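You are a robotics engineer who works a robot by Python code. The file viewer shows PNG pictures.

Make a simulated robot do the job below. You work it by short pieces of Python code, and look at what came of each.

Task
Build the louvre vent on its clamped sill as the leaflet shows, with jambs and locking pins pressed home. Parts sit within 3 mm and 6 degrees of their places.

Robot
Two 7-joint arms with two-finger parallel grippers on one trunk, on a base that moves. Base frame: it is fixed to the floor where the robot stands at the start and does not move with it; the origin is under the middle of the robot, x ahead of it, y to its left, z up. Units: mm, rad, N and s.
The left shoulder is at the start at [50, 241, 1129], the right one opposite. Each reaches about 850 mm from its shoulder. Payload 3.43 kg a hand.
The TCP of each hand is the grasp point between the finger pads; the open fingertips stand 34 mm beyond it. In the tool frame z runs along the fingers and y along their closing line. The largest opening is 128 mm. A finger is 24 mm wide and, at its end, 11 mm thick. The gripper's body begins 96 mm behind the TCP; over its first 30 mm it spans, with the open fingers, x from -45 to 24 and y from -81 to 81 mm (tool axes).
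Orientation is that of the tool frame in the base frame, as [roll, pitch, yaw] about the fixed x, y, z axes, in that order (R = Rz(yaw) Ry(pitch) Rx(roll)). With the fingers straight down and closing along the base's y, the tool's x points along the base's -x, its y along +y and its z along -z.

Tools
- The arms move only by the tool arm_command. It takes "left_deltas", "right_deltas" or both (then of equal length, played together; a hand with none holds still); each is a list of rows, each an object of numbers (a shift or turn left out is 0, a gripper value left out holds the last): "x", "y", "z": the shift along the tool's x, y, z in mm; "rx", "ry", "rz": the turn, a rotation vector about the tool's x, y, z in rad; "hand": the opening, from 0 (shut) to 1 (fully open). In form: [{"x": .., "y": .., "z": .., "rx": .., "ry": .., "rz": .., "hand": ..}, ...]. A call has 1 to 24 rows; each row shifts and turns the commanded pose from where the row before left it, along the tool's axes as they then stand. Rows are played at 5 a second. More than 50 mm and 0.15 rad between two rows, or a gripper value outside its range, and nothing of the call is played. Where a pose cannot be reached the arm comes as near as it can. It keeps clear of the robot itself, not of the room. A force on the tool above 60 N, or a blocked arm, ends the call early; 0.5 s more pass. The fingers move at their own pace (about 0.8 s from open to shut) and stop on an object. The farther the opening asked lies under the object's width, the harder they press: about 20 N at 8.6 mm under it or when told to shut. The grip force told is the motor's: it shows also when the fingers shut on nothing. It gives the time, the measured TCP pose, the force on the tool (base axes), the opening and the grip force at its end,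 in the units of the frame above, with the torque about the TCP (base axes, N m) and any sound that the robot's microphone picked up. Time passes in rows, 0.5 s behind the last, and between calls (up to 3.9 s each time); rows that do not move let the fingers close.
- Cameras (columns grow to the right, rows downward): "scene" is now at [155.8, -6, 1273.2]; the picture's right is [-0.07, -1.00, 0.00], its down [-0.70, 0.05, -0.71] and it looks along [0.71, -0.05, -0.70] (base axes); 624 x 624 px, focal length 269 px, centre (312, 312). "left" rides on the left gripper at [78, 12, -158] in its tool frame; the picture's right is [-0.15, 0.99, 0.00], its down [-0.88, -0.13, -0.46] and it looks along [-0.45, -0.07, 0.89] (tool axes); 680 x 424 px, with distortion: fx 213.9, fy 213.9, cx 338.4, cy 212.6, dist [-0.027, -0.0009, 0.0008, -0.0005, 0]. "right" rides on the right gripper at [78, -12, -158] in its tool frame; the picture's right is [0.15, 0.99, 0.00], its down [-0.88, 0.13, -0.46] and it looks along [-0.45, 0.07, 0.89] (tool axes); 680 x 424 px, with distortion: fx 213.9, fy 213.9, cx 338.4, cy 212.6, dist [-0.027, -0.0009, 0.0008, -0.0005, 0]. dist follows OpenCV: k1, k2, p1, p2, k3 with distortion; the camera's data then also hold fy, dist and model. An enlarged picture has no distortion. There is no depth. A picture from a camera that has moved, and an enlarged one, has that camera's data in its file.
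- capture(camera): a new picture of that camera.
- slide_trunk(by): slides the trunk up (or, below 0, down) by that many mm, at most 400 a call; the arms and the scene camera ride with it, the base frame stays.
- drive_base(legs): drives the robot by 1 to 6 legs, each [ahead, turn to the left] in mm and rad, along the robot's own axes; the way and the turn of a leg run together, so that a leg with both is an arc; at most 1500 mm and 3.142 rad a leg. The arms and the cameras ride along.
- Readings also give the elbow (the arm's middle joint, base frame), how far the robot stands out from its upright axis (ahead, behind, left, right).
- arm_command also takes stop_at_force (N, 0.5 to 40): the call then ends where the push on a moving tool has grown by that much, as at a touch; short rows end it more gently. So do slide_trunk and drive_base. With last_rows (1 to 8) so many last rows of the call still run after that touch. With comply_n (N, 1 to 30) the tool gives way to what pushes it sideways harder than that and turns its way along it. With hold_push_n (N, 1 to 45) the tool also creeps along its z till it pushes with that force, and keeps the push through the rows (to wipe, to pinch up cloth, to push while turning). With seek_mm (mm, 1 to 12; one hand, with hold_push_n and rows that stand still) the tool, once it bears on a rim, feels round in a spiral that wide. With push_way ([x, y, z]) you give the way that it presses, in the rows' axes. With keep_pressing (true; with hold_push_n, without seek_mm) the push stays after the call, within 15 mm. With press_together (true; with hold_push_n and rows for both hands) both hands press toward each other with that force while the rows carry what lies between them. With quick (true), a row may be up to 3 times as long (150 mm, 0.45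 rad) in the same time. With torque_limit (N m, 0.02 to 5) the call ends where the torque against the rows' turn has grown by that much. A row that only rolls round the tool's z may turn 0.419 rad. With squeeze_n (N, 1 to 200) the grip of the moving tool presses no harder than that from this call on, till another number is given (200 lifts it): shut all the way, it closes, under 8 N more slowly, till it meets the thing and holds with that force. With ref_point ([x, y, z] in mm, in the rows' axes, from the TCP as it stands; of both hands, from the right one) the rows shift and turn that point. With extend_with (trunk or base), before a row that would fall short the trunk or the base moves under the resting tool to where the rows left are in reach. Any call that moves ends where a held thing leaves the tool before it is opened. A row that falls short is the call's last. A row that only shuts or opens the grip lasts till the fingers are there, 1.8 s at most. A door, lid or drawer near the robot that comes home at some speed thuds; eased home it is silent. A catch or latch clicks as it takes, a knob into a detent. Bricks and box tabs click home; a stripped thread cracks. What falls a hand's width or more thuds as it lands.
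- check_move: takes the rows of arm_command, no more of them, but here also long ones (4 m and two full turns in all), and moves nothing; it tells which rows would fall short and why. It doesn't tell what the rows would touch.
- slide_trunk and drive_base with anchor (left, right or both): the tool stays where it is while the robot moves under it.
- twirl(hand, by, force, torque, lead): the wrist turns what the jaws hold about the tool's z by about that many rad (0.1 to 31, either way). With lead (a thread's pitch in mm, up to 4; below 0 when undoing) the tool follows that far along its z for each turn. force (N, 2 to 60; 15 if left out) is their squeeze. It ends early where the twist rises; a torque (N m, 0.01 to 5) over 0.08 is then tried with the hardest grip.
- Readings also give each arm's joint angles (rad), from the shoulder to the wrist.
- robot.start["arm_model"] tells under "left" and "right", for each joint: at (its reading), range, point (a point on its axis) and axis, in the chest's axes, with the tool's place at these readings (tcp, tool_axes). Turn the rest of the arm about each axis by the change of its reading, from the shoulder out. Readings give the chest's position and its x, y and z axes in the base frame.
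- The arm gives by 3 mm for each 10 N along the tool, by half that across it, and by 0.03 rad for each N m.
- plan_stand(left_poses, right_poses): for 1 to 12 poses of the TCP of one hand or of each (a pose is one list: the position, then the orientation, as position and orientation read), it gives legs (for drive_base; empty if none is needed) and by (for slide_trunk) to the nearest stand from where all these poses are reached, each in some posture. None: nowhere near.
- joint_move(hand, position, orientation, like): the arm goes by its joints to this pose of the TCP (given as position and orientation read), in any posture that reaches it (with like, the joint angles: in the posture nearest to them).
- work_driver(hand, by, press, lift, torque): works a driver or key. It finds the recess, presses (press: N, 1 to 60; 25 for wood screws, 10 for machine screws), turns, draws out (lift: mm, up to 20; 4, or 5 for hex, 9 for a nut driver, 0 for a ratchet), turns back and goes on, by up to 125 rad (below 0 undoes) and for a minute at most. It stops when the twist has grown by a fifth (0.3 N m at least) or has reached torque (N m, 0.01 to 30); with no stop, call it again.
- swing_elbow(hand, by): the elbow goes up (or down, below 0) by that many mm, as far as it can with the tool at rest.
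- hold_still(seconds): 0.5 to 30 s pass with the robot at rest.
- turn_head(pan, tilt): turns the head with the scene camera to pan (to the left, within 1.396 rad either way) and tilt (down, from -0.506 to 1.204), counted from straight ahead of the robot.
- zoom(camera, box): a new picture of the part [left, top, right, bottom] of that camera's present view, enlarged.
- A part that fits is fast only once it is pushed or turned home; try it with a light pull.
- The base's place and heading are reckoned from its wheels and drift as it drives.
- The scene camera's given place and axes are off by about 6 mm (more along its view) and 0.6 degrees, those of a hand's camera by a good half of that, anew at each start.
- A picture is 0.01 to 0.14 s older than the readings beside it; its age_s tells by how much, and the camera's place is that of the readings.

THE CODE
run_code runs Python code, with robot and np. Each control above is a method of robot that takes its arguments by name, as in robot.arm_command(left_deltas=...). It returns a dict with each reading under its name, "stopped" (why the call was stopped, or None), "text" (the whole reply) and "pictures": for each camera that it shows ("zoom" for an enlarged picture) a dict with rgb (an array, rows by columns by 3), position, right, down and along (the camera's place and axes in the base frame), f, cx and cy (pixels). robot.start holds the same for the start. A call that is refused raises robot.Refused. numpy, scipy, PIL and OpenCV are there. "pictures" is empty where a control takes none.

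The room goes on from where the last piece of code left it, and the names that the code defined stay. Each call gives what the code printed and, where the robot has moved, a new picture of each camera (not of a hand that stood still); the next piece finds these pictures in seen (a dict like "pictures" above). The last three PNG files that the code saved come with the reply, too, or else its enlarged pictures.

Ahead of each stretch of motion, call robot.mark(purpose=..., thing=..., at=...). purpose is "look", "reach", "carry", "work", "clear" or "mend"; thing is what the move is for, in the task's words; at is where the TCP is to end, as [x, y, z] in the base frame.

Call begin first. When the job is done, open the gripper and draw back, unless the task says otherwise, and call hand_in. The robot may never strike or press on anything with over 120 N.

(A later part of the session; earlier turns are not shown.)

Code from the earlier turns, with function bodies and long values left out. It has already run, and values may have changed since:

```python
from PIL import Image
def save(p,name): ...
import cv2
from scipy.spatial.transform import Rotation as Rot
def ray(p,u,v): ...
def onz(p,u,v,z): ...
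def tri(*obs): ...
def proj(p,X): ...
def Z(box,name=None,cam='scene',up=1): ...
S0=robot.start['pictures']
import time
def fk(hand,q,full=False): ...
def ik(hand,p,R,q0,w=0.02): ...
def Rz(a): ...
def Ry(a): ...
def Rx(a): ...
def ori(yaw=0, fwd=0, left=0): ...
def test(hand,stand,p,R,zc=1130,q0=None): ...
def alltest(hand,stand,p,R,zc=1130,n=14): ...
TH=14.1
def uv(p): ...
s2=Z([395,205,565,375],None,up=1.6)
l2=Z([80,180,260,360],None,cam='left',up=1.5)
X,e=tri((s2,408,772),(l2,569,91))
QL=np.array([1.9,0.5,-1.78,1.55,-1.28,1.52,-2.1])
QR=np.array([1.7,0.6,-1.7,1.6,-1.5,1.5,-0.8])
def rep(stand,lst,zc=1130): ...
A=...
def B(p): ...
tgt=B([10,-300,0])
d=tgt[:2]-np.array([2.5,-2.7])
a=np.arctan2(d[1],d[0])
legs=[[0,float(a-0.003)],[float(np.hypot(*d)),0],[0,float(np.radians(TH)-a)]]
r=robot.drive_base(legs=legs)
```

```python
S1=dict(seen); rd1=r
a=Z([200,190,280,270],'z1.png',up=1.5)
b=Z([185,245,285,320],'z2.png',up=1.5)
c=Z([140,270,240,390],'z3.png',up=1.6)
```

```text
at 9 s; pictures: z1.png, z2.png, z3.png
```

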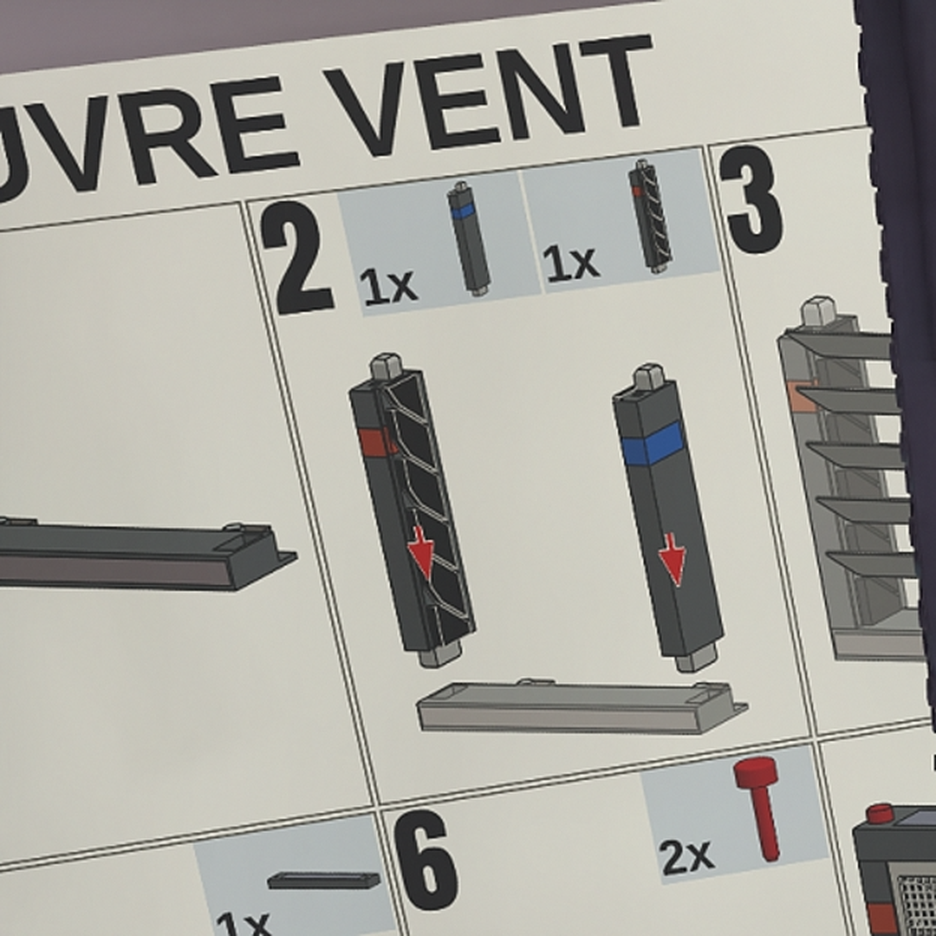

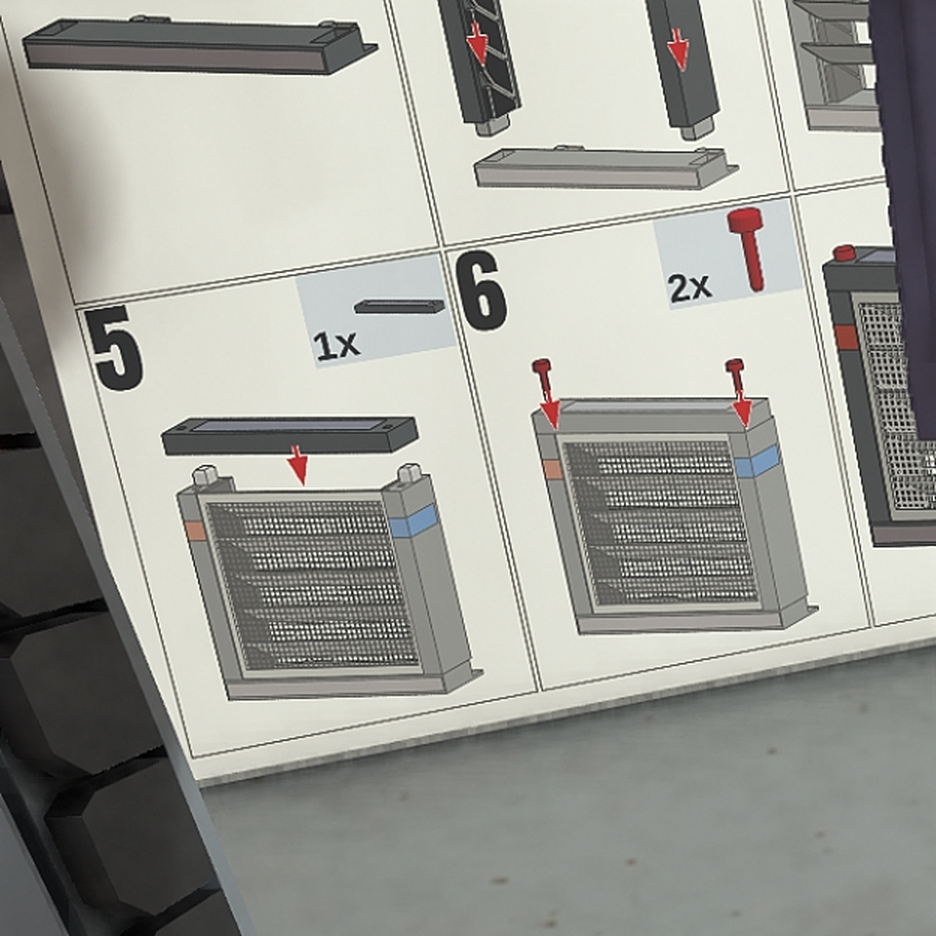

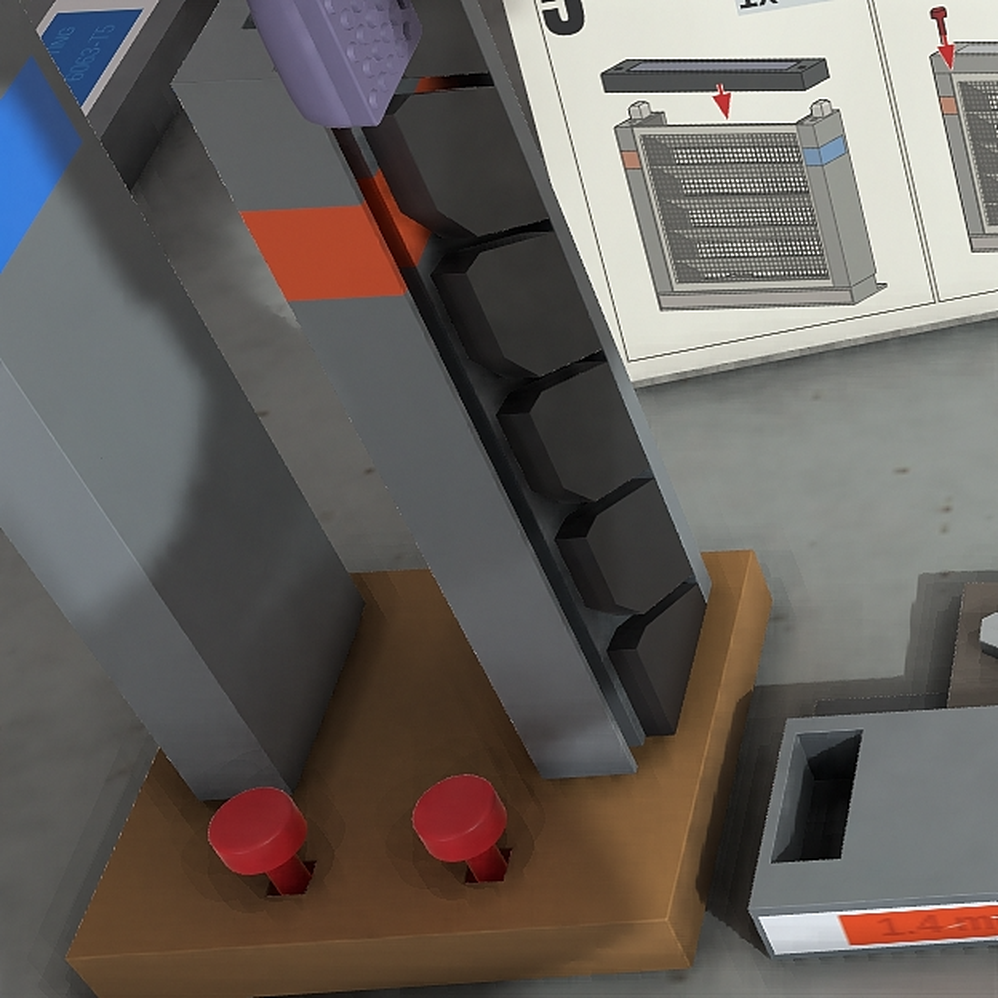

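```python
from PIL import ImageDraw
import scipy.ndimage as ndi, pickle
SH={}   # shots
def mosaic(cam,scale=4,region=None):
    W,H=(624,624) if cam=='scene' else (680,424)
    if region is None: region=(0,0,W,H)
    tw,th=W/scale,H/scale; tiles=[]
    x0,y0,x1,y1=region
    nx=max(1,int(np.ceil((x1-x0-tw)/(tw*0.9)))+1); ny=max(1,int(np.ceil((y1-y0-th)/(th*0.9)))+1)
    for y in np.linspace(y0,max(y0,y1-th),ny):
        for x in np.linspace(x0,max(x0,x1-tw),nx):
            x=min(x,W-tw); y=min(y,H-th)
            tiles.append(robot.zoom(camera=cam,box=[float(x),float(y),float(x+tw),float(y+th)])['pictures']['zoom'])
    f=float(np.median([t['f'] for t in tiles]))
    ex=np.array([[(0-t['cx'])/t['f'],(0-t['cy'])/t['f'],(t['rgb'].shape[1]-t['cx'])/t['f'],(t['rgb'].shape[0]-t['cy'])/t['f']] for t in tiles])*f
    cx,cy=-np.floor(ex[:,0].min()),-np.floor(ex[:,1].min()); w,h=int(ex[:,2].max()+cx),int(ex[:,3].max()+cy)
    acc=np.zeros((h,w,3),np.float32); ww=np.zeros((h,w),np.float32)
    for t in tiles:
        s=f/t['f']; M=np.array([[s,0,cx-s*(t['cx']-.5)],[0,s,cy-s*(t['cy']-.5)]])
        hh,wd=t['rgb'].shape[:2]
        wt=np.outer(np.clip(np.minimum(np.arange(hh),np.arange(hh)[::-1])-1,0,20),np.clip(np.minimum(np.arange(wd),np.arange(wd)[::-1])-1,0,20)).astype(np.float32)
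        a=cv2.warpAffine(t['rgb'].astype(np.float32),M,(w,h),flags=cv2.INTER_CUBIC,borderMode=cv2.BORDER_REPLICATE); b=cv2.warpAffine(wt,M,(w,h))
        acc+=a*b[...,None]; ww+=b
    p={k:np.array(tiles[0][k],float) for k in ('position','right','down','along')}
    p.update(rgb=np.clip(acc/np.maximum(ww,1e-6)[...,None],0,255).astype(np.uint8),f=f,cx=cx,cy=cy,cam=cam)
    return p
t0=time.time()
SH['A0s']=mosaic('scene',4,(0,170,624,480)); print(time.time()-t0)
SH['A0l']=mosaic('left',4,(60,50,620,320)); SH['A0r']=mosaic('right',4,(150,130,620,300)); print(time.time()-t0)
for i,k in enumerate(['A0s','A0l','A0r']):
    print(k,SH[k]['rgb'].shape,SH[k]['f'],SH[k]['position'],S1[SH[k]['cam']]['position'])
    Image.fromarray(SH[k]['rgb']).save('z%d.png'%(i+1))
```

```text
14.811838865280151
30.6363263130188
A0s (1240, 2496, 3) 1075.1 [ 221.7 -250.3 1273.2] [ 221.7 -250.3 1273.2]
A0l (1096, 2265, 3) 794.7 [ 389.6 -104.2 1272.4] [ 389.6 -104.2 1272.4]
A0r (722, 1922, 3) 831.1500000000001 [ 288.9 -400.8 1299.8] [ 288.9 -400.8 1299.8]
at 9 s; pictures: z3.png
```

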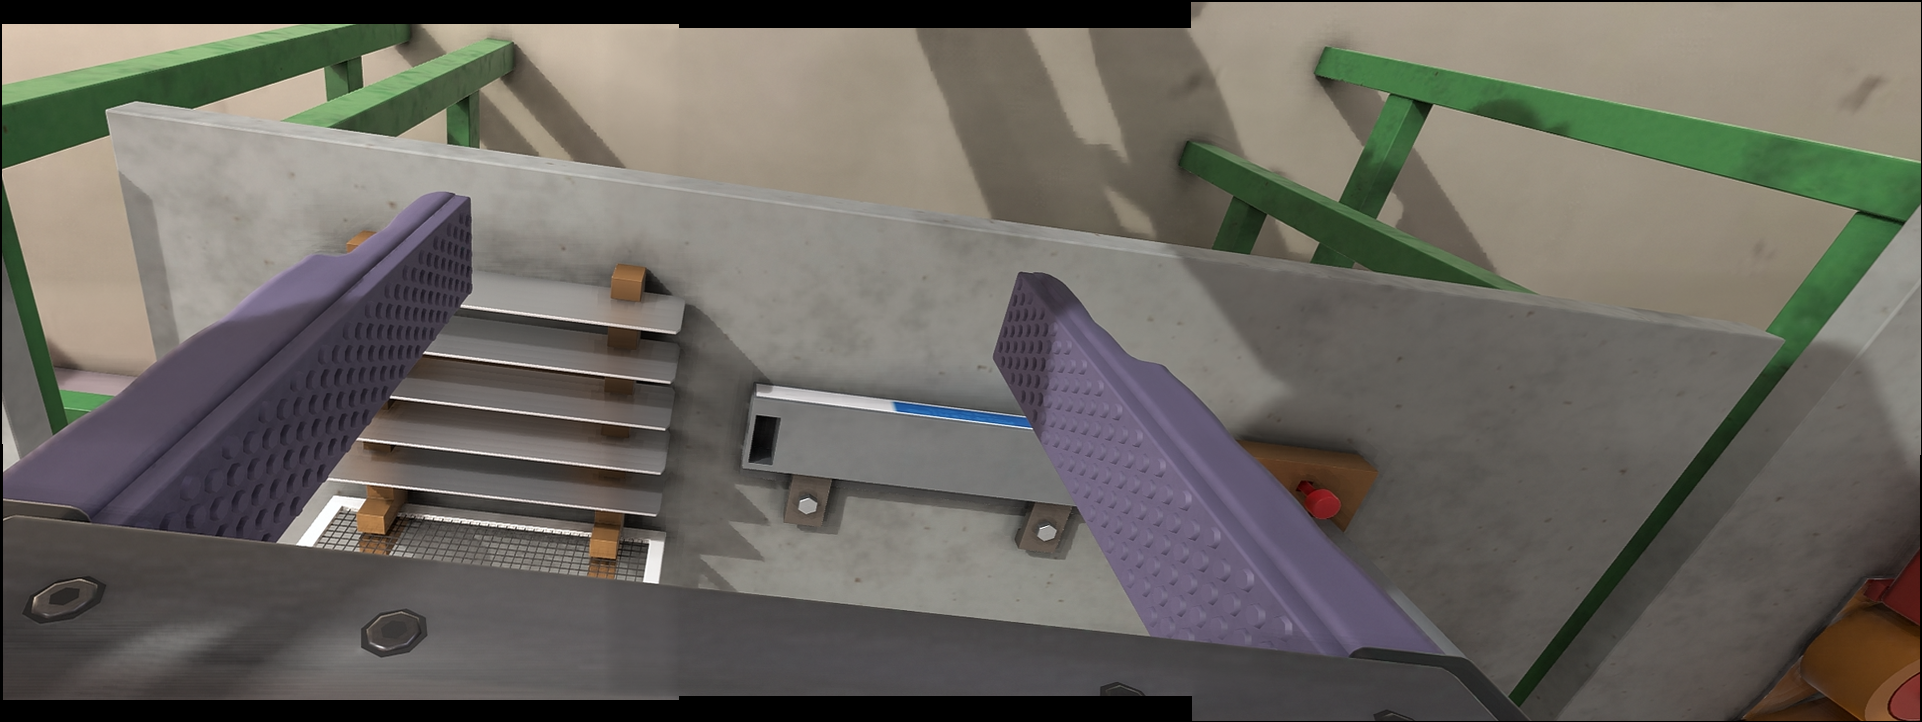

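```python
CAL={c:np.zeros(6) for c in ('scene','left','right')}   # mount error in camera frame: t(3), rotvec(3)
STAND={'0':np.zeros(3),'A':np.zeros(3),'B':np.zeros(3)}
PN={}
def cpose(p,cal=None,st=None,pn=None):
    cal=CAL[p['cam']] if cal is None else cal; st=STAND[p.get('stand','A')] if st is None else st
    pn=PN.get(p.get('key'),np.zeros(6)) if pn is None else pn
    R=np.stack([p['right'],p['down'],p['along']],1); U_,_,V_=np.linalg.svd(R); R=U_@V_
    o=np.array(p['position'])+R@cal[:3]+pn[:3]; R=Rot.from_rotvec(pn[3:]).as_matrix()@R@Rot.from_rotvec(cal[3:]).as_matrix()
    T=Rz(-TH+np.degrees(st[2]))
    return T@o+np.r_[st[:2],0],T@R
def wp(p):
    o,R=cpose(p); q=dict(p); q.update(position=o,right=R[:,0],down=R[:,1],along=R[:,2]); return q
def P(p,X): return proj(wp(p),X)
def ON(p,x,y,axis,val):
    o,d=ray(wp(p),x,y); return o+d*(val-o[axis])/d[axis]
def TRI(*obs): return tri(*[(wp(p),a,b) for p,a,b in obs])
def ortho(p,o,ex,ey,w,h,res=0.5):
    xs,ys=np.meshgrid(np.arange(int(w/res))*res,np.arange(int(h/res))*res)
    X=np.array(o,float)+xs[...,None]*np.array(ex,float)+ys[...,None]*np.array(ey,float)
    m=P(p,X.reshape(-1,3)).reshape(xs.shape+(2,)).astype(np.float32)
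    return cv2.remap(p['rgb'],m[...,0],m[...,1],cv2.INTER_CUBIC)
for k in SH: SH[k].update(stand='A',key=k)
OT=[ortho(SH[k],(800,150,750),(0,-1,0),(-1,0,0),1050,480,0.8) for k in ('A0s','A0l','A0r')]
for i,o in enumerate(OT): Image.fromarray(o).save('z%d.png'%(i+1))
```

```text
at 9 s; pictures: z1.png, z2.png, z3.png
```

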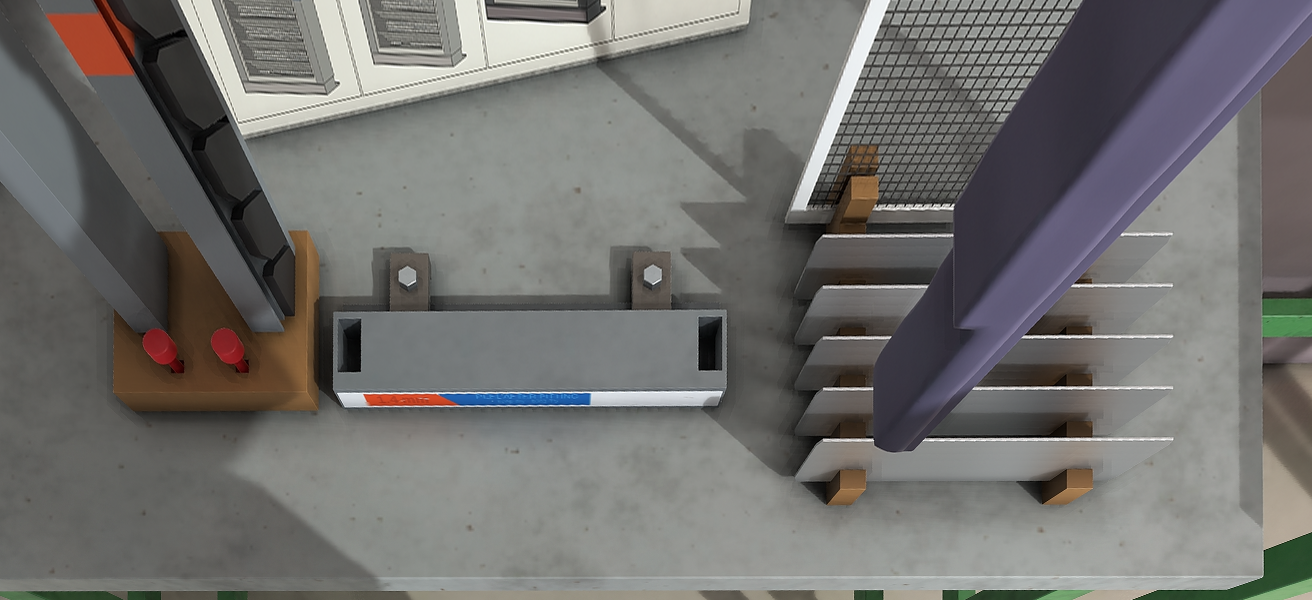

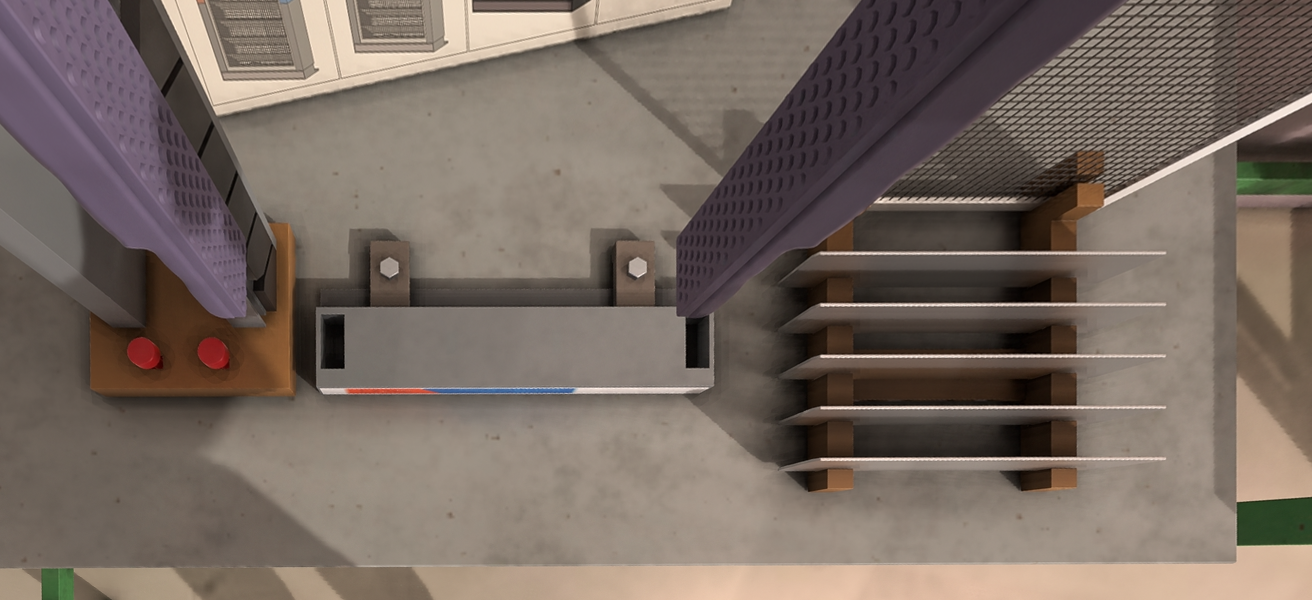

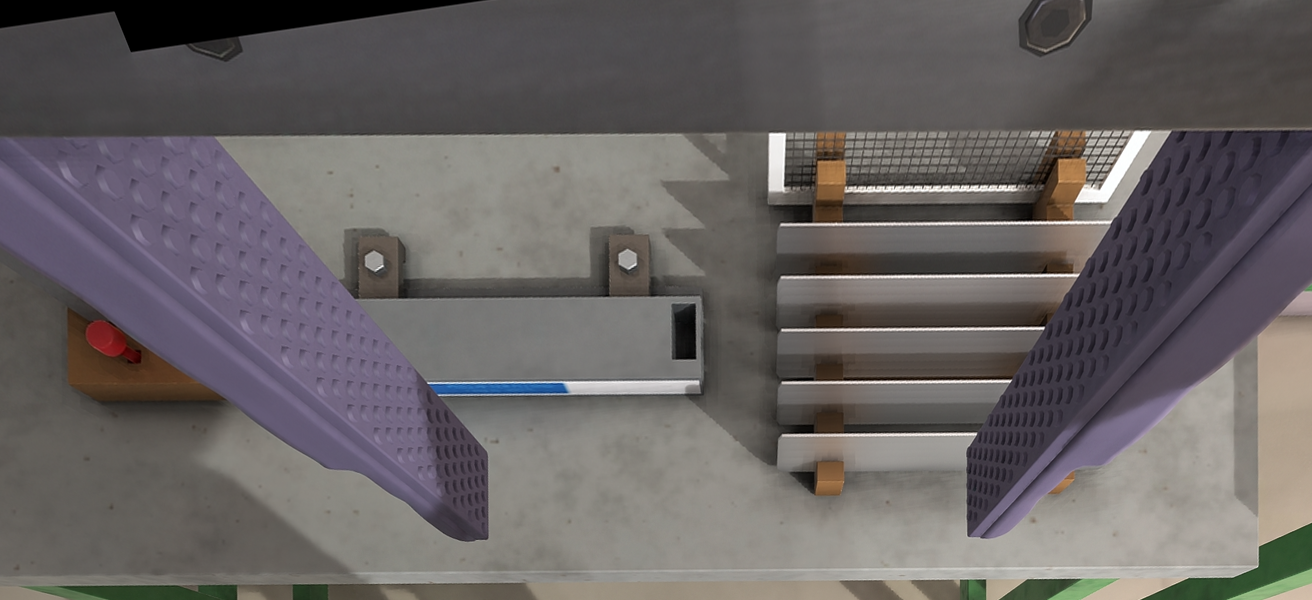

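```python
def tool(rd,hand):
    return np.array(rd[hand+'_position'],float),Rot.from_euler('xyz',rd[hand+'_orientation']).as_matrix()
def toolW(rd,hand):
    p,R=tool(rd,hand); return Rz(-TH)@p,Rz(-TH)@R
def crop(p,x0,y0,x1,y1,up=1):
    x0,y0,x1,y1=[int(round(a)) for a in (x0,y0,x1,y1)]
    im=Image.fromarray(p['rgb']).crop((x0,y0,x1,y1))
    if up!=1: im=im.resize((int(round(im.width*up)),int(round(im.height*up))),Image.BICUBIC)
    q=dict(p); q.update(rgb=np.asarray(im),f=p['f']*up,cx=(p['cx']-x0+.5)*up-.5,cy=(p['cy']-y0+.5)*up-.5); return q
def around(p,X,half,up=1):
    c=P(p,X)[0]; hx,hy=(half,half) if np.isscalar(half) else half
    return crop(p,c[0]-hx,c[1]-hy,c[0]+hx,c[1]+hy,up)
def draw(p,segs=(),pts=(),col=(0,255,0),im=None):
    im=np.ascontiguousarray(p['rgb'].copy()) if im is None else im
    for a,b in segs:
        q=P(p,[a,b]); 
        if np.abs(q).max()<1e5: cv2.line(im,tuple(int(v) for v in np.round(q[0]*16)),tuple(int(v) for v in np.round(q[1]*16)),col,1,cv2.LINE_AA,4)
    for a in pts:
        q=P(p,a)[0]; cv2.circle(im,tuple(int(v) for v in np.round(q*16)),40,col,1,cv2.LINE_AA,4)
    return im
def fingersegs(rd,hand):
    o,R=toolW(rd,hand); w=rd[hand+'_gripper_width']/2; S=[]
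    for s in (-1,1):
        c=[o+R@np.array(a) for a in [(-12,s*w,-60),(-12,s*w,34),(12,s*w,34),(12,s*w,-60)]]; S+=list(zip(c[:-1],c[1:]))
    return S
def sheet(ims,cols,name):
    h=max(i.shape[0] for i in ims); w=max(i.shape[1] for i in ims); rows=-(-len(ims)//cols)
    out=np.zeros((rows*h,cols*w,3),np.uint8)
    for k,i in enumerate(ims): out[k//cols*h:k//cols*h+i.shape[0],k%cols*w:k%cols*w+i.shape[1]]=i
    Image.fromarray(out).save(name)
FT={}
ims=[]
for k,h in (('A0l','left'),('A0r','right')):
    o,R=toolW(rd1,h)
    for s in (-1,1):
        q=around(SH[k],o+R@np.array([0,s*64,20]),100,2.5); FT[k,h,s]=q; ims.append(draw(q,fingersegs(rd1,h)))
sheet(ims,2,'z1.png')
ims=[]
for k,h,s in (('A0s','left',-1),('A0s','left',1),('A0s','right',1),('A0s','right',-1)):
    o,R=toolW(rd1,h); q=around(SH[k],o+R@np.array([0,s*64,20]),125,2); FT[k,h,s]=q; ims.append(draw(q,fingersegs(rd1,h)))
sheet(ims,2,'z2.png')
```

```text
at 9 s; pictures: z1.png, z2.png
```

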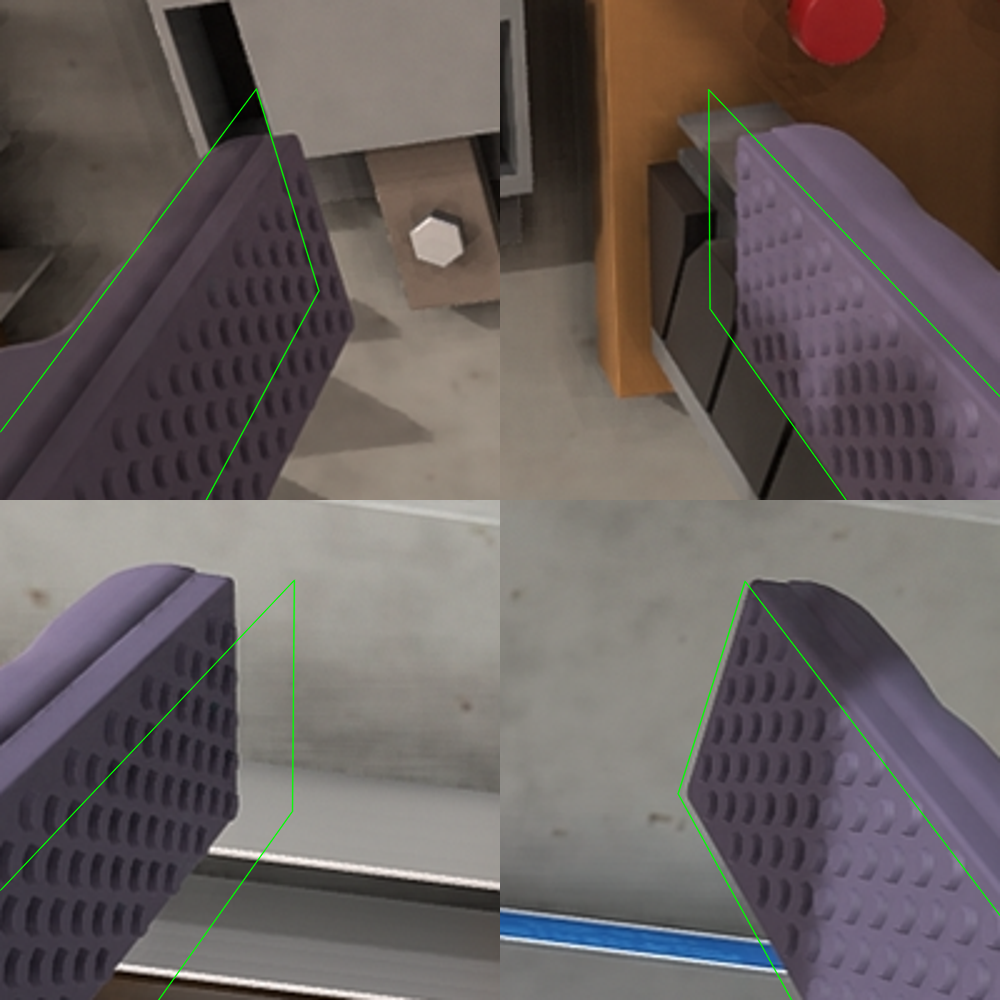

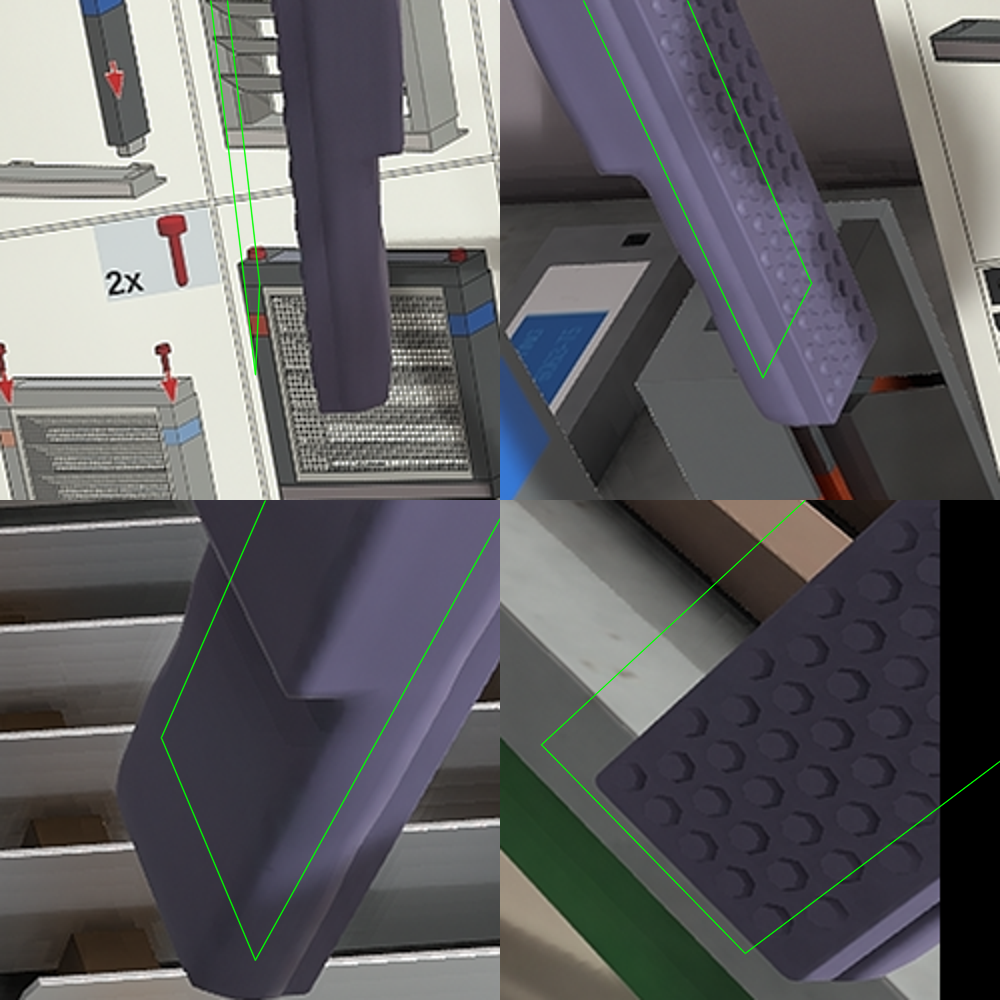

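```python
def ZS(cam,box,key,stand='A',up=1):
    z=Z(box,None,cam,up); z=dict(z); z.update(cam=cam,key=key,stand=stand); 
    z['cx']-=0.5*up; z['cy']-=0.5*up
    for k in ('position','right','down','along'): z[k]=np.array(z[k],float)
    return z
SC={}; ims=[]
for cam,key,pts in (('left','A0l',[(204,303),(262,298),(417,281),(484,273)]),('right','A0r',[(165,274),(246,284),(434,301),(503,308)]),('scene','A0s',[(124,158),(153,158),(225,155),(254,155)])):
    for i,(x,y) in enumerate(pts):
        z=ZS(cam,[x-56,y-35,x+56,y+35] if cam!='scene' else [x-52,y-52,x+52,y+52],key)
        b=dict(S1[cam]); o,d=ray(b,x,y); c=proj(z,o+100*d)[0]
        q=crop(z,c[0]-75,c[1]-75,c[0]+75,c[1]+75,2); SC[cam,i]=q
        im=q['rgb'].copy(); im=np.clip(im*1.8,0,255).astype(np.uint8); ims.append(im)
sheet(ims,4,'z1.png')
```

```text
at 9 s; pictures: z1.png
```

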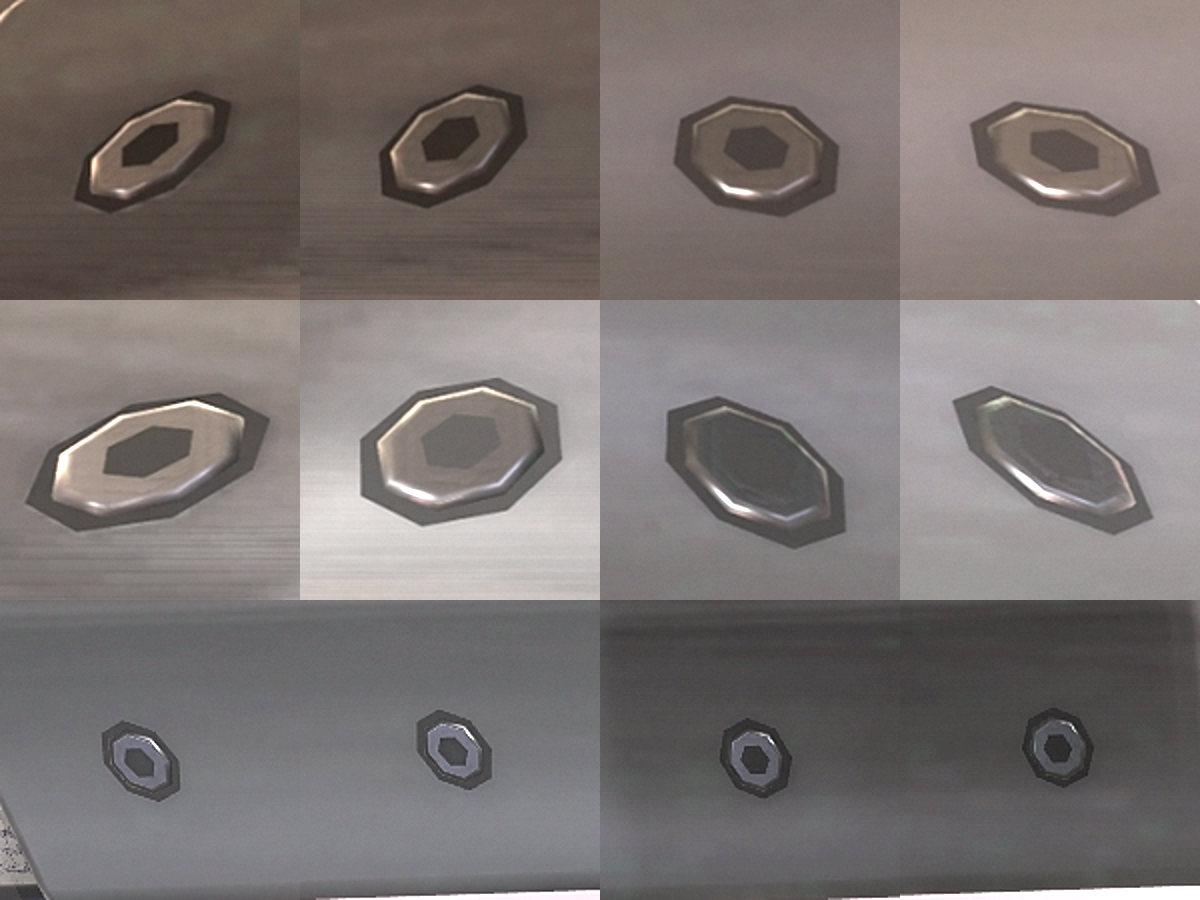

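```python
def caminT(rd,pic,hand):
    p,R=tool(rd,hand); C=np.stack([pic['right'],pic['down'],pic['along']],1)
    return R.T@(np.array(pic['position'])-p),R.T@C
with np.printoptions(precision=4):
  for h in ('left','right'):
    for rd,S in ((robot.start,S0),(rd1,S1)):
        t,C=caminT(rd,S[h],h); print(h,t,C.T.ravel(), rd[h+'_position'],rd[h+'_orientation'])
        p,R=fk(h,np.array(rd[h+'_joint angles'])); A=np.array(rd['chest axes']).T; print('    fk',A@p+rd['chest position'],Rot.from_matrix(A@R).as_euler('xyz'))
print(seen['left']['position'],rd1['pictures'].keys(),{k:v['position'] for k,v in rd1['pictures'].items()})
```

```text
left [  76.6261    9.4697 -158.592 ] [-0.146   0.9893 -0.001  -0.8807 -0.1304 -0.4555 -0.4508 -0.0656  0.8903] [432.0, 84.1, 1113.4] [-3.14, 0.001, -3.14]
    fk [ 432.9498   85.369  1114.9045] [-3.1404  0.0016 -3.1396]
left [  78.4878   11.0618 -159.6852] [-0.1465  0.9892  0.0007 -0.8804 -0.1301 -0.4561 -0.4512 -0.0674  0.8899] [468.6, -95.9, 1112.8] [-3.141, 0.001, -2.896]
    fk [ 467.9339  -95.3018 1114.5329] [-3.1407 -0.0003 -2.8933]
right [  77.993   -11.9404 -158.893 ] [ 0.1471  0.9891 -0.0014 -0.8801  0.1302 -0.4566 -0.4514  0.0684  0.8898] [261.3, -157.6, 1140.2] [-3.141, 0.0, 3.141]
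    fk [ 261.1268 -155.7129 1142.4386] [ 3.1405 -0.0014  3.1412]
right [  77.7538  -12.0143 -158.352 ] [ 0.148   0.989  -0.0004 -0.8797  0.1315 -0.457  -0.4519  0.068   0.8895] [361.1, -370.3, 1141.3] [3.141, -0.002, -2.897]
    fk [ 360.5216 -371.1536 1141.7051] [-3.1406 -0.0028 -2.8964]
[ 389.6 -104.2 1272.4] dict_keys([]) {}
at 9 s; pictures: none, as the robot has not moved
```

```python
def sub_shift(a,b,box):
    x0,y0,x1,y1=box; A=cv2.cvtColor(a,cv2.COLOR_RGB2GRAY).astype(np.float32)[y0:y1,x0:x1]; Bq=cv2.cvtColor(b,cv2.COLOR_RGB2GRAY).astype(np.float32)[y0:y1,x0:x1]
    M=np.eye(2,3,dtype=np.float32); cc,M=cv2.findTransformECC(A,Bq,M,cv2.MOTION_TRANSLATION,(3,100,1e-6)); return cc,M[:,2]
print('left hand shift px',sub_shift(S0['scene']['rgb'],S1['scene']['rgb'],(115,110,255,165)),'right',sub_shift(S0['scene']['rgb'],S1['scene']['rgb'],(520,100,620,200)))
def orth(R):
    U_,_,V_=np.linalg.svd(R); return U_@V_
MT={'left':np.array([78,12,-158.4]),'right':np.array([78,-12,-158.4])}
MR={'left':orth(np.array([[-0.147,0.9891,0],[-0.8802,-0.1308,-0.4563],[-0.4513,-0.0671,0.8898]]).T),'right':orth(np.array([[0.147,0.9891,0],[-0.8802,0.1308,-0.4563],[-0.4513,0.0671,0.8898]]).T)}
def toolfrom(p,pn=None,st=None):
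    o,C=cpose(p,cal=np.zeros(6),pn=pn,st=st); R=C@MR[p['cam']].T; return o-R@MT[p['cam']],R
def bandpass(im,s1=1.5,s2=7):
    g=np.log(cv2.cvtColor(im,cv2.COLOR_RGB2GRAY).astype(np.float32)+10); return cv2.GaussianBlur(g,(0,0),s1)-cv2.GaussianBlur(g,(0,0),s2)
ZT=750.
def spots(ref,box=(340,800,-850,250),res=0.5,n=150):
    u0,u1,v0,v1=box; o=ortho(ref,(u1,v1,ZT),(0,-1,0),(-1,0,0),v1-v0,u1-u0,res); b=bandpass(o,2,9)
    g=cv2.GaussianBlur(np.log(cv2.cvtColor(o,cv2.COLOR_RGB2GRAY).astype(np.float32)+10),(0,0),1.5)
    rngm=ndi.maximum_filter(g,45)-ndi.minimum_filter(g,45)
    hsv=cv2.cvtColor(o,cv2.COLOR_RGB2HSV); ok=(rngm<0.33)&(ndi.maximum_filter(cv2.GaussianBlur(hsv[...,1],(0,0),4),41)<55)&(g>4)
    mx=(b==ndi.minimum_filter(b,21))&ok&(b<-0.018); ys,xs=np.nonzero(mx); idx=np.argsort(b[ys,xs])[:n]
    return [np.array([u1-ys[i]*res,v1-xs[i]*res,ZT]) for i in idx]
def match(ref,p,X,half=14,search=6,res=0.5,guess=(0,0)):
    a=bandpass(ortho(ref,X+[half+6,half+6,0],(0,-1,0),(-1,0,0),2*half+12,2*half+12,res),1.8,8); m=int(6/res); a=a[m:-m,m:-m]
    s=half+search; Xg=X+[guess[0],guess[1],0]
    o=ortho(p,Xg+[s+6,s+6,0],(0,-1,0),(-1,0,0),2*s+12,2*s+12,res)
    if o.max(2).min()==0: return None
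    b=bandpass(o,1.8,8)[m:-m,m:-m]
    c=cv2.matchTemplate(b,a,cv2.TM_CCOEFF_NORMED); y,x=np.unravel_index(c.argmax(),c.shape)
    if not(0<y<c.shape[0]-1 and 0<x<c.shape[1]-1): return None
    dx=.5*(c[y,x-1]-c[y,x+1])/(c[y,x-1]-2*c[y,x]+c[y,x+1]); dy=.5*(c[y-1,x]-c[y+1,x])/(c[y-1,x]-2*c[y,x]+c[y+1,x])
    return Xg+[search-(y+dy)*res,search-(x+dx)*res,0],c[y,x]
SP=spots(SH['A0s']); print(len(SP))
MM={}
for k in ('A0l','A0r'):
    for i,X in enumerate(SP):
        m=match(SH['A0s'],SH[k],X,search=16,guess=(12,14))
        if m and m[1]>0.72: MM[k,i]=m[0]; print(k,i,X[:2],(m[0]-X)[:2],round(m[1],2))
```

```text
left hand shift px (0.8166394401387609, array([ 0.6 , -0.31], dtype=float32)) right (0.834575531520626, array([-1.91, -1.96], dtype=float32))
150
A0l 0 [ 648.  -312.5] [14.42 16.24] 0.99
A0l 1 [ 772.5 -236. ] [ 6.35 12.11] 0.93
A0l 2 [ 760.  -237.5] [13.09 14.35] 0.75
A0l 3 [ 766.5 -236.5] [ 8.44 13.5 ] 0.8
A0l 4 [ 378.5 -225.5] [10.09 15.48] 0.99
A0l 7 [ 769.  -127.5] [-2.6  11.51] 0.92
A0l 8 [ 748.5 -133. ] [10.06 15.12] 0.89
A0l 9 [ 758.5 -130.5] [ 4.89 13.53] 0.91
A0l 10 [ 739.  -135.5] [13.51 16.3 ] 0.81
A0l 11 [ 800. -120.] [-3.19  9.54] 0.91
A0l 12 [ 439. -263.] [10.92 15.54] 0.98
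A0l 13 [ 714. -453.] [14.73 15.57] 0.8
A0l 14 [ 376.  -682.5] [10.58 17.16] 0.93
A0l 15 [389.5  35. ] [10.07 20.69] 0.98
A0l 16 [ 645.5 -137.5] [15.78 19.05] 0.98
A0l 19 [400.  127.5] [10.25 23.88] 0.96
A0l 20 [ 628. -153.] [15.03 18.53] 0.98
A0l 21 [508.5 221.5] [13.52 29.15] 0.97
A0l 22 [ 390.5 -568. ] [10.63 15.56] 0.9
A0l 23 [427.  53.] [10.89 21.71] 0.97
A0l 27 [ 587. -267.] [13.46 16.33] 0.98
A0l 28 [ 692. -393.] [15.45 16.08] 0.97
A0l 29 [343.  108.5] [16.82 -0.81] 0.81
A0l 30 [ 704.  -378.5] [15.98 16.53] 0.98
A0l 31 [ 678.5 -407.5] [14.87 15.66] 0.97
A0l 33 [ 650.5 -173.5] [15.52 18.37] 0.97
A0l 36 [ 702.5 -337.5] [15.5  16.18] 0.94
A0l 37 [ 692.5 -211. ] [16.38 17.88] 0.92
A0l 38 [ 395.5 -844.5] [12.49 21.77] 0.81
A0l 41 [ 583.5 -237. ] [13.83 16.77] 0.92
A0l 42 [ 364.5 -746.5] [10.76 18.37] 0.96
A0l 44 [406.5 176.5] [10.37 25.63] 0.97
A0l 46 [ 385.  -153.5] [10.08 16.46] 0.97
A0l 50 [542.5 196. ] [14.58 28.68] 0.96
A0l 52 [ 619.5 -153.5] [15.05 18.53] 0.98
A0l 53 [ 385. -132.] [10.13 16.83] 0.97
A0l 54 [ 377. -319.] [10.14 14.84] 0.96
A0l 56 [ 618.5 -375. ] [13.6  15.48] 0.97
A0l 57 [ 713.  -368.5] [16.16 16.31] 0.98
A0l 58 [ 448.  -289.5] [11.3  15.37] 0.93
A0l 59 [551.  217.5] [15.07 29.61] 0.95
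A0l 60 [ 755.5 -431. ] [16.15 15.62] 0.85
A0l 61 [ 696. -453.] [15.24 16.01] 0.89
A0l 62 [459. 221.] [11.93 28.24] 0.91
A0l 63 [ 585. -842.] [10.61 19.96] 0.8
A0l 64 [ 496.5 -843. ] [10.99 20.32] 0.8
A0l 65 [545. 174.] [14.57 27.68] 0.94
A0l 66 [ 445.5 -842.5] [11.04 20.74] 0.79
A0l 67 [523. 172.] [13.98 27.31] 0.95
A0l 68 [ 550.  -842.5] [10.15 19.9 ] 0.92
A0l 69 [ 647. -842.] [ 1.79 19.35] 0.86
A0l 70 [ 720.  -341.5] [15.95 16.11] 0.97
A0l 73 [ 559.5 -842. ] [ 9.82 20.  ] 0.91
A0l 74 [ 409.5 -843.5] [10.47 20.79] 0.95
A0l 76 [ 519.5 -842.5] [10.63 19.98] 0.93
A0l 77 [ 628. -842.] [11.05 19.5 ] 0.94
A0l 78 [ 452. -219.] [11.32 16.02] 0.9
A0l 79 [ 450.5 -396.5] [10.98 14.81] 0.95
A0l 80 [378.5 -62. ] [ 9.95 18.12] 0.96
A0l 81 [ 628.5 -204. ] [14.79 17.5 ] 0.93
A0l 82 [ 487.5 -842. ] [10.46 20.55] 0.88
A0l 83 [ 400.5 -786.5] [10.49 19.18] 0.95
A0l 85 [477. 179.] [12.47 26.93] 0.93
A0l 86 [ 531. -844.] [10.37 20.04] 0.92
A0l 88 [593. 178.] [16.38 28.69] 0.95
A0l 89 [ 657.  -226.5] [15.27 17.42] 0.97
A0l 91 [ 348. -236.] [ 9.69 15.31] 0.9
A0l 92 [457. 250.] [11.87 29.67] 0.98
A0l 93 [ 433.5 -843. ] [10.76 20.67] 0.92
A0l 96 [ 674.5 -304. ] [15.21 16.42] 0.93
A0l 97 [ 561.5 -811.5] [10.72 18.91] 0.81
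A0l 98 [573.5 138. ] [15.23 26.75] 0.85
A0l 100 [386.5 110. ] [ 9.84 22.98] 0.94
A0l 102 [ 683.5 -446. ] [15.2  15.83] 0.87
A0l 103 [ 575.5 -282. ] [13.46 16.22] 0.99
A0l 104 [490.5  80.5] [12.55 23.6 ] 0.87
A0l 105 [362.5 -51. ] [ 9.68 18.29] 0.96
A0l 106 [ 709. -238.] [16.9  17.69] 0.77
A0l 107 [ 375.  -484.5] [10.41 14.56] 0.83
A0l 109 [ 418. -100.] [10.85 17.72] 0.95
A0l 111 [357.  172.5] [ 9.26 24.75] 0.93
A0l 113 [599. 187.] [16.5  28.83] 0.94
A0l 119 [ 387.5 -791.5] [10.7  19.28] 0.97
A0l 121 [ 586.5 -760.5] [25.77 22.24] 0.85
A0l 123 [ 506.5 -462. ] [11.54 14.53] 0.8
A0l 126 [ 366.5 -705.5] [10.67 17.6 ] 0.87
A0l 127 [ 441.  -372.5] [11.   14.87] 0.93
A0l 128 [440.5 -71. ] [11.18 18.83] 0.91
A0l 129 [407. -20.] [10.53 19.5 ] 0.95
A0l 133 [ 390.  -225.5] [10.13 15.48] 0.99
A0l 135 [ 370.5 -638. ] [10.67 16.24] 0.87
A0l 136 [ 388.5 -643.5] [10.33 16.3 ] 0.82
A0l 137 [ 621.5 -311. ] [13.77 16.04] 0.98
A0l 138 [376.  208.5] [ 9.47 26.53] 0.92
A0l 139 [354.  -2.] [ 9.81 19.37] 0.94
A0l 140 [ 621.5 -382. ] [13.73 15.29] 0.95
A0l 141 [ 406.5 -594.5] [ 7.95 17.82] 0.8
A0l 143 [ 496. -463.] [11.39 14.78] 0.82
A0l 144 [ 351.  -296.5] [ 8.66 15.03] 0.78
A0l 145 [ 671.5 -395. ] [14.67 15.26] 0.97
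A0l 146 [570.5 159. ] [15.33 27.36] 0.94
A0l 147 [439.  227.5] [11.27 28.2 ] 0.89
A0l 148 [349.5 -26. ] [ 9.23 18.57] 0.91
A0l 149 [353.5 155.5] [ 9.42 24.27] 0.96
A0r 0 [ 648.  -312.5] [16.75 16.84] 0.98
A0r 15 [389.5  35. ] [ 4.95 25.96] 0.98
A0r 16 [ 645.5 -137.5] [16.52 23.39] 0.98
A0r 20 [ 628. -153.] [15.66 22.44] 0.98
A0r 22 [ 390.5 -568. ] [7.71 8.02] 0.9
A0r 23 [427.  53.] [ 6.35 27.54] 0.97
A0r 24 [ 414.5 -624.5] [ 8.76 27.54] 0.82
A0r 25 [ 340.5 -143.5] [ 5.35 19.98] 0.82
A0r 26 [ 414.5 -587. ] [8.56 8.03] 0.93
A0r 27 [ 587. -267.] [14.03 17.59] 0.97
A0r 33 [ 650.5 -173.5] [16.82 21.9 ] 0.95
A0r 35 [ 414.5 -608.5] [8.63 7.85] 0.92
A0r 38 [ 395.5 -844.5] [9.09 4.  ] 0.99
A0r 41 [ 583.5 -237. ] [13.99 18.84] 0.95
A0r 42 [ 364.5 -746.5] [7.96 5.19] 0.98
A0r 46 [ 385.  -153.5] [ 5.62 19.07] 0.98
A0r 52 [ 619.5 -153.5] [15.54 22.42] 0.98
A0r 53 [ 385. -132.] [ 5.56 19.73] 0.97
A0r 54 [ 377. -319.] [ 6.11 13.82] 0.97
A0r 55 [ 460. -843.] [11.04  4.51] 0.83
A0r 56 [ 618.5 -375. ] [15.48 14.49] 0.96
A0r 58 [ 448.  -289.5] [ 8.55 15.45] 0.95
A0r 66 [ 445.5 -842.5] [10.77  4.27] 0.9
A0r 74 [ 409.5 -843.5] [9.57 4.2 ] 0.98
A0r 75 [ 637.  -428.5] [16.99 13.06] 0.98
A0r 79 [ 450.5 -396.5] [ 9.05 12.48] 0.94
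A0r 80 [378.5 -62. ] [ 4.95 22.13] 0.95
A0r 81 [ 628.5 -204. ] [15.78 20.47] 0.94
A0r 82 [ 487.5 -842. ] [-3.16  4.24] 0.78
A0r 83 [ 400.5 -786.5] [8.99 4.8 ] 0.98
A0r 92 [457. 250.] [9.49 4.51] 0.76
A0r 93 [ 433.5 -843. ] [10.11  4.16] 0.97
A0r 95 [ 577. -440.] [13.99 12.9 ] 0.91
A0r 100 [386.5 110. ] [ 4.44 29.03] 0.93
A0r 101 [ 608.5 -448. ] [15.15 12.26] 0.92
A0r 103 [ 575.5 -282. ] [13.61 17.25] 0.99
A0r 105 [362.5 -51. ] [ 4.35 22.43] 0.96
A0r 107 [ 375.  -484.5] [7.11 9.74] 0.88
A0r 114 [347.5  97. ] [ 2.63 28.09] 0.95
A0r 116 [ 345.5 -161. ] [ 4.39 18.55] 0.85
A0r 119 [ 387.5 -791.5] [8.81 4.78] 0.98
A0r 126 [ 366.5 -705.5] [7.82 5.9 ] 0.93
A0r 127 [ 441.  -372.5] [ 8.56 13.01] 0.96
A0r 129 [407. -20.] [ 5.78 24.11] 0.93
A0r 130 [340.5   2. ] [ 4.43 23.33] 0.93
A0r 134 [ 601.5 -433. ] [15.37 12.98] 0.98
A0r 137 [ 621.5 -311. ] [15.4  16.62] 0.96
A0r 139 [354.  -2.] [ 3.56 23.95] 0.97
A0r 140 [ 621.5 -382. ] [16.07 14.17] 0.91
A0r 141 [ 406.5 -594.5] [8.65 7.69] 0.91
A0r 144 [ 351.  -296.5] [ 4.89 14.36] 0.97
A0r 148 [349.5 -26. ] [ 2.84 22.59] 0.92
at 9 s; pictures: none, as the robot has not moved
```

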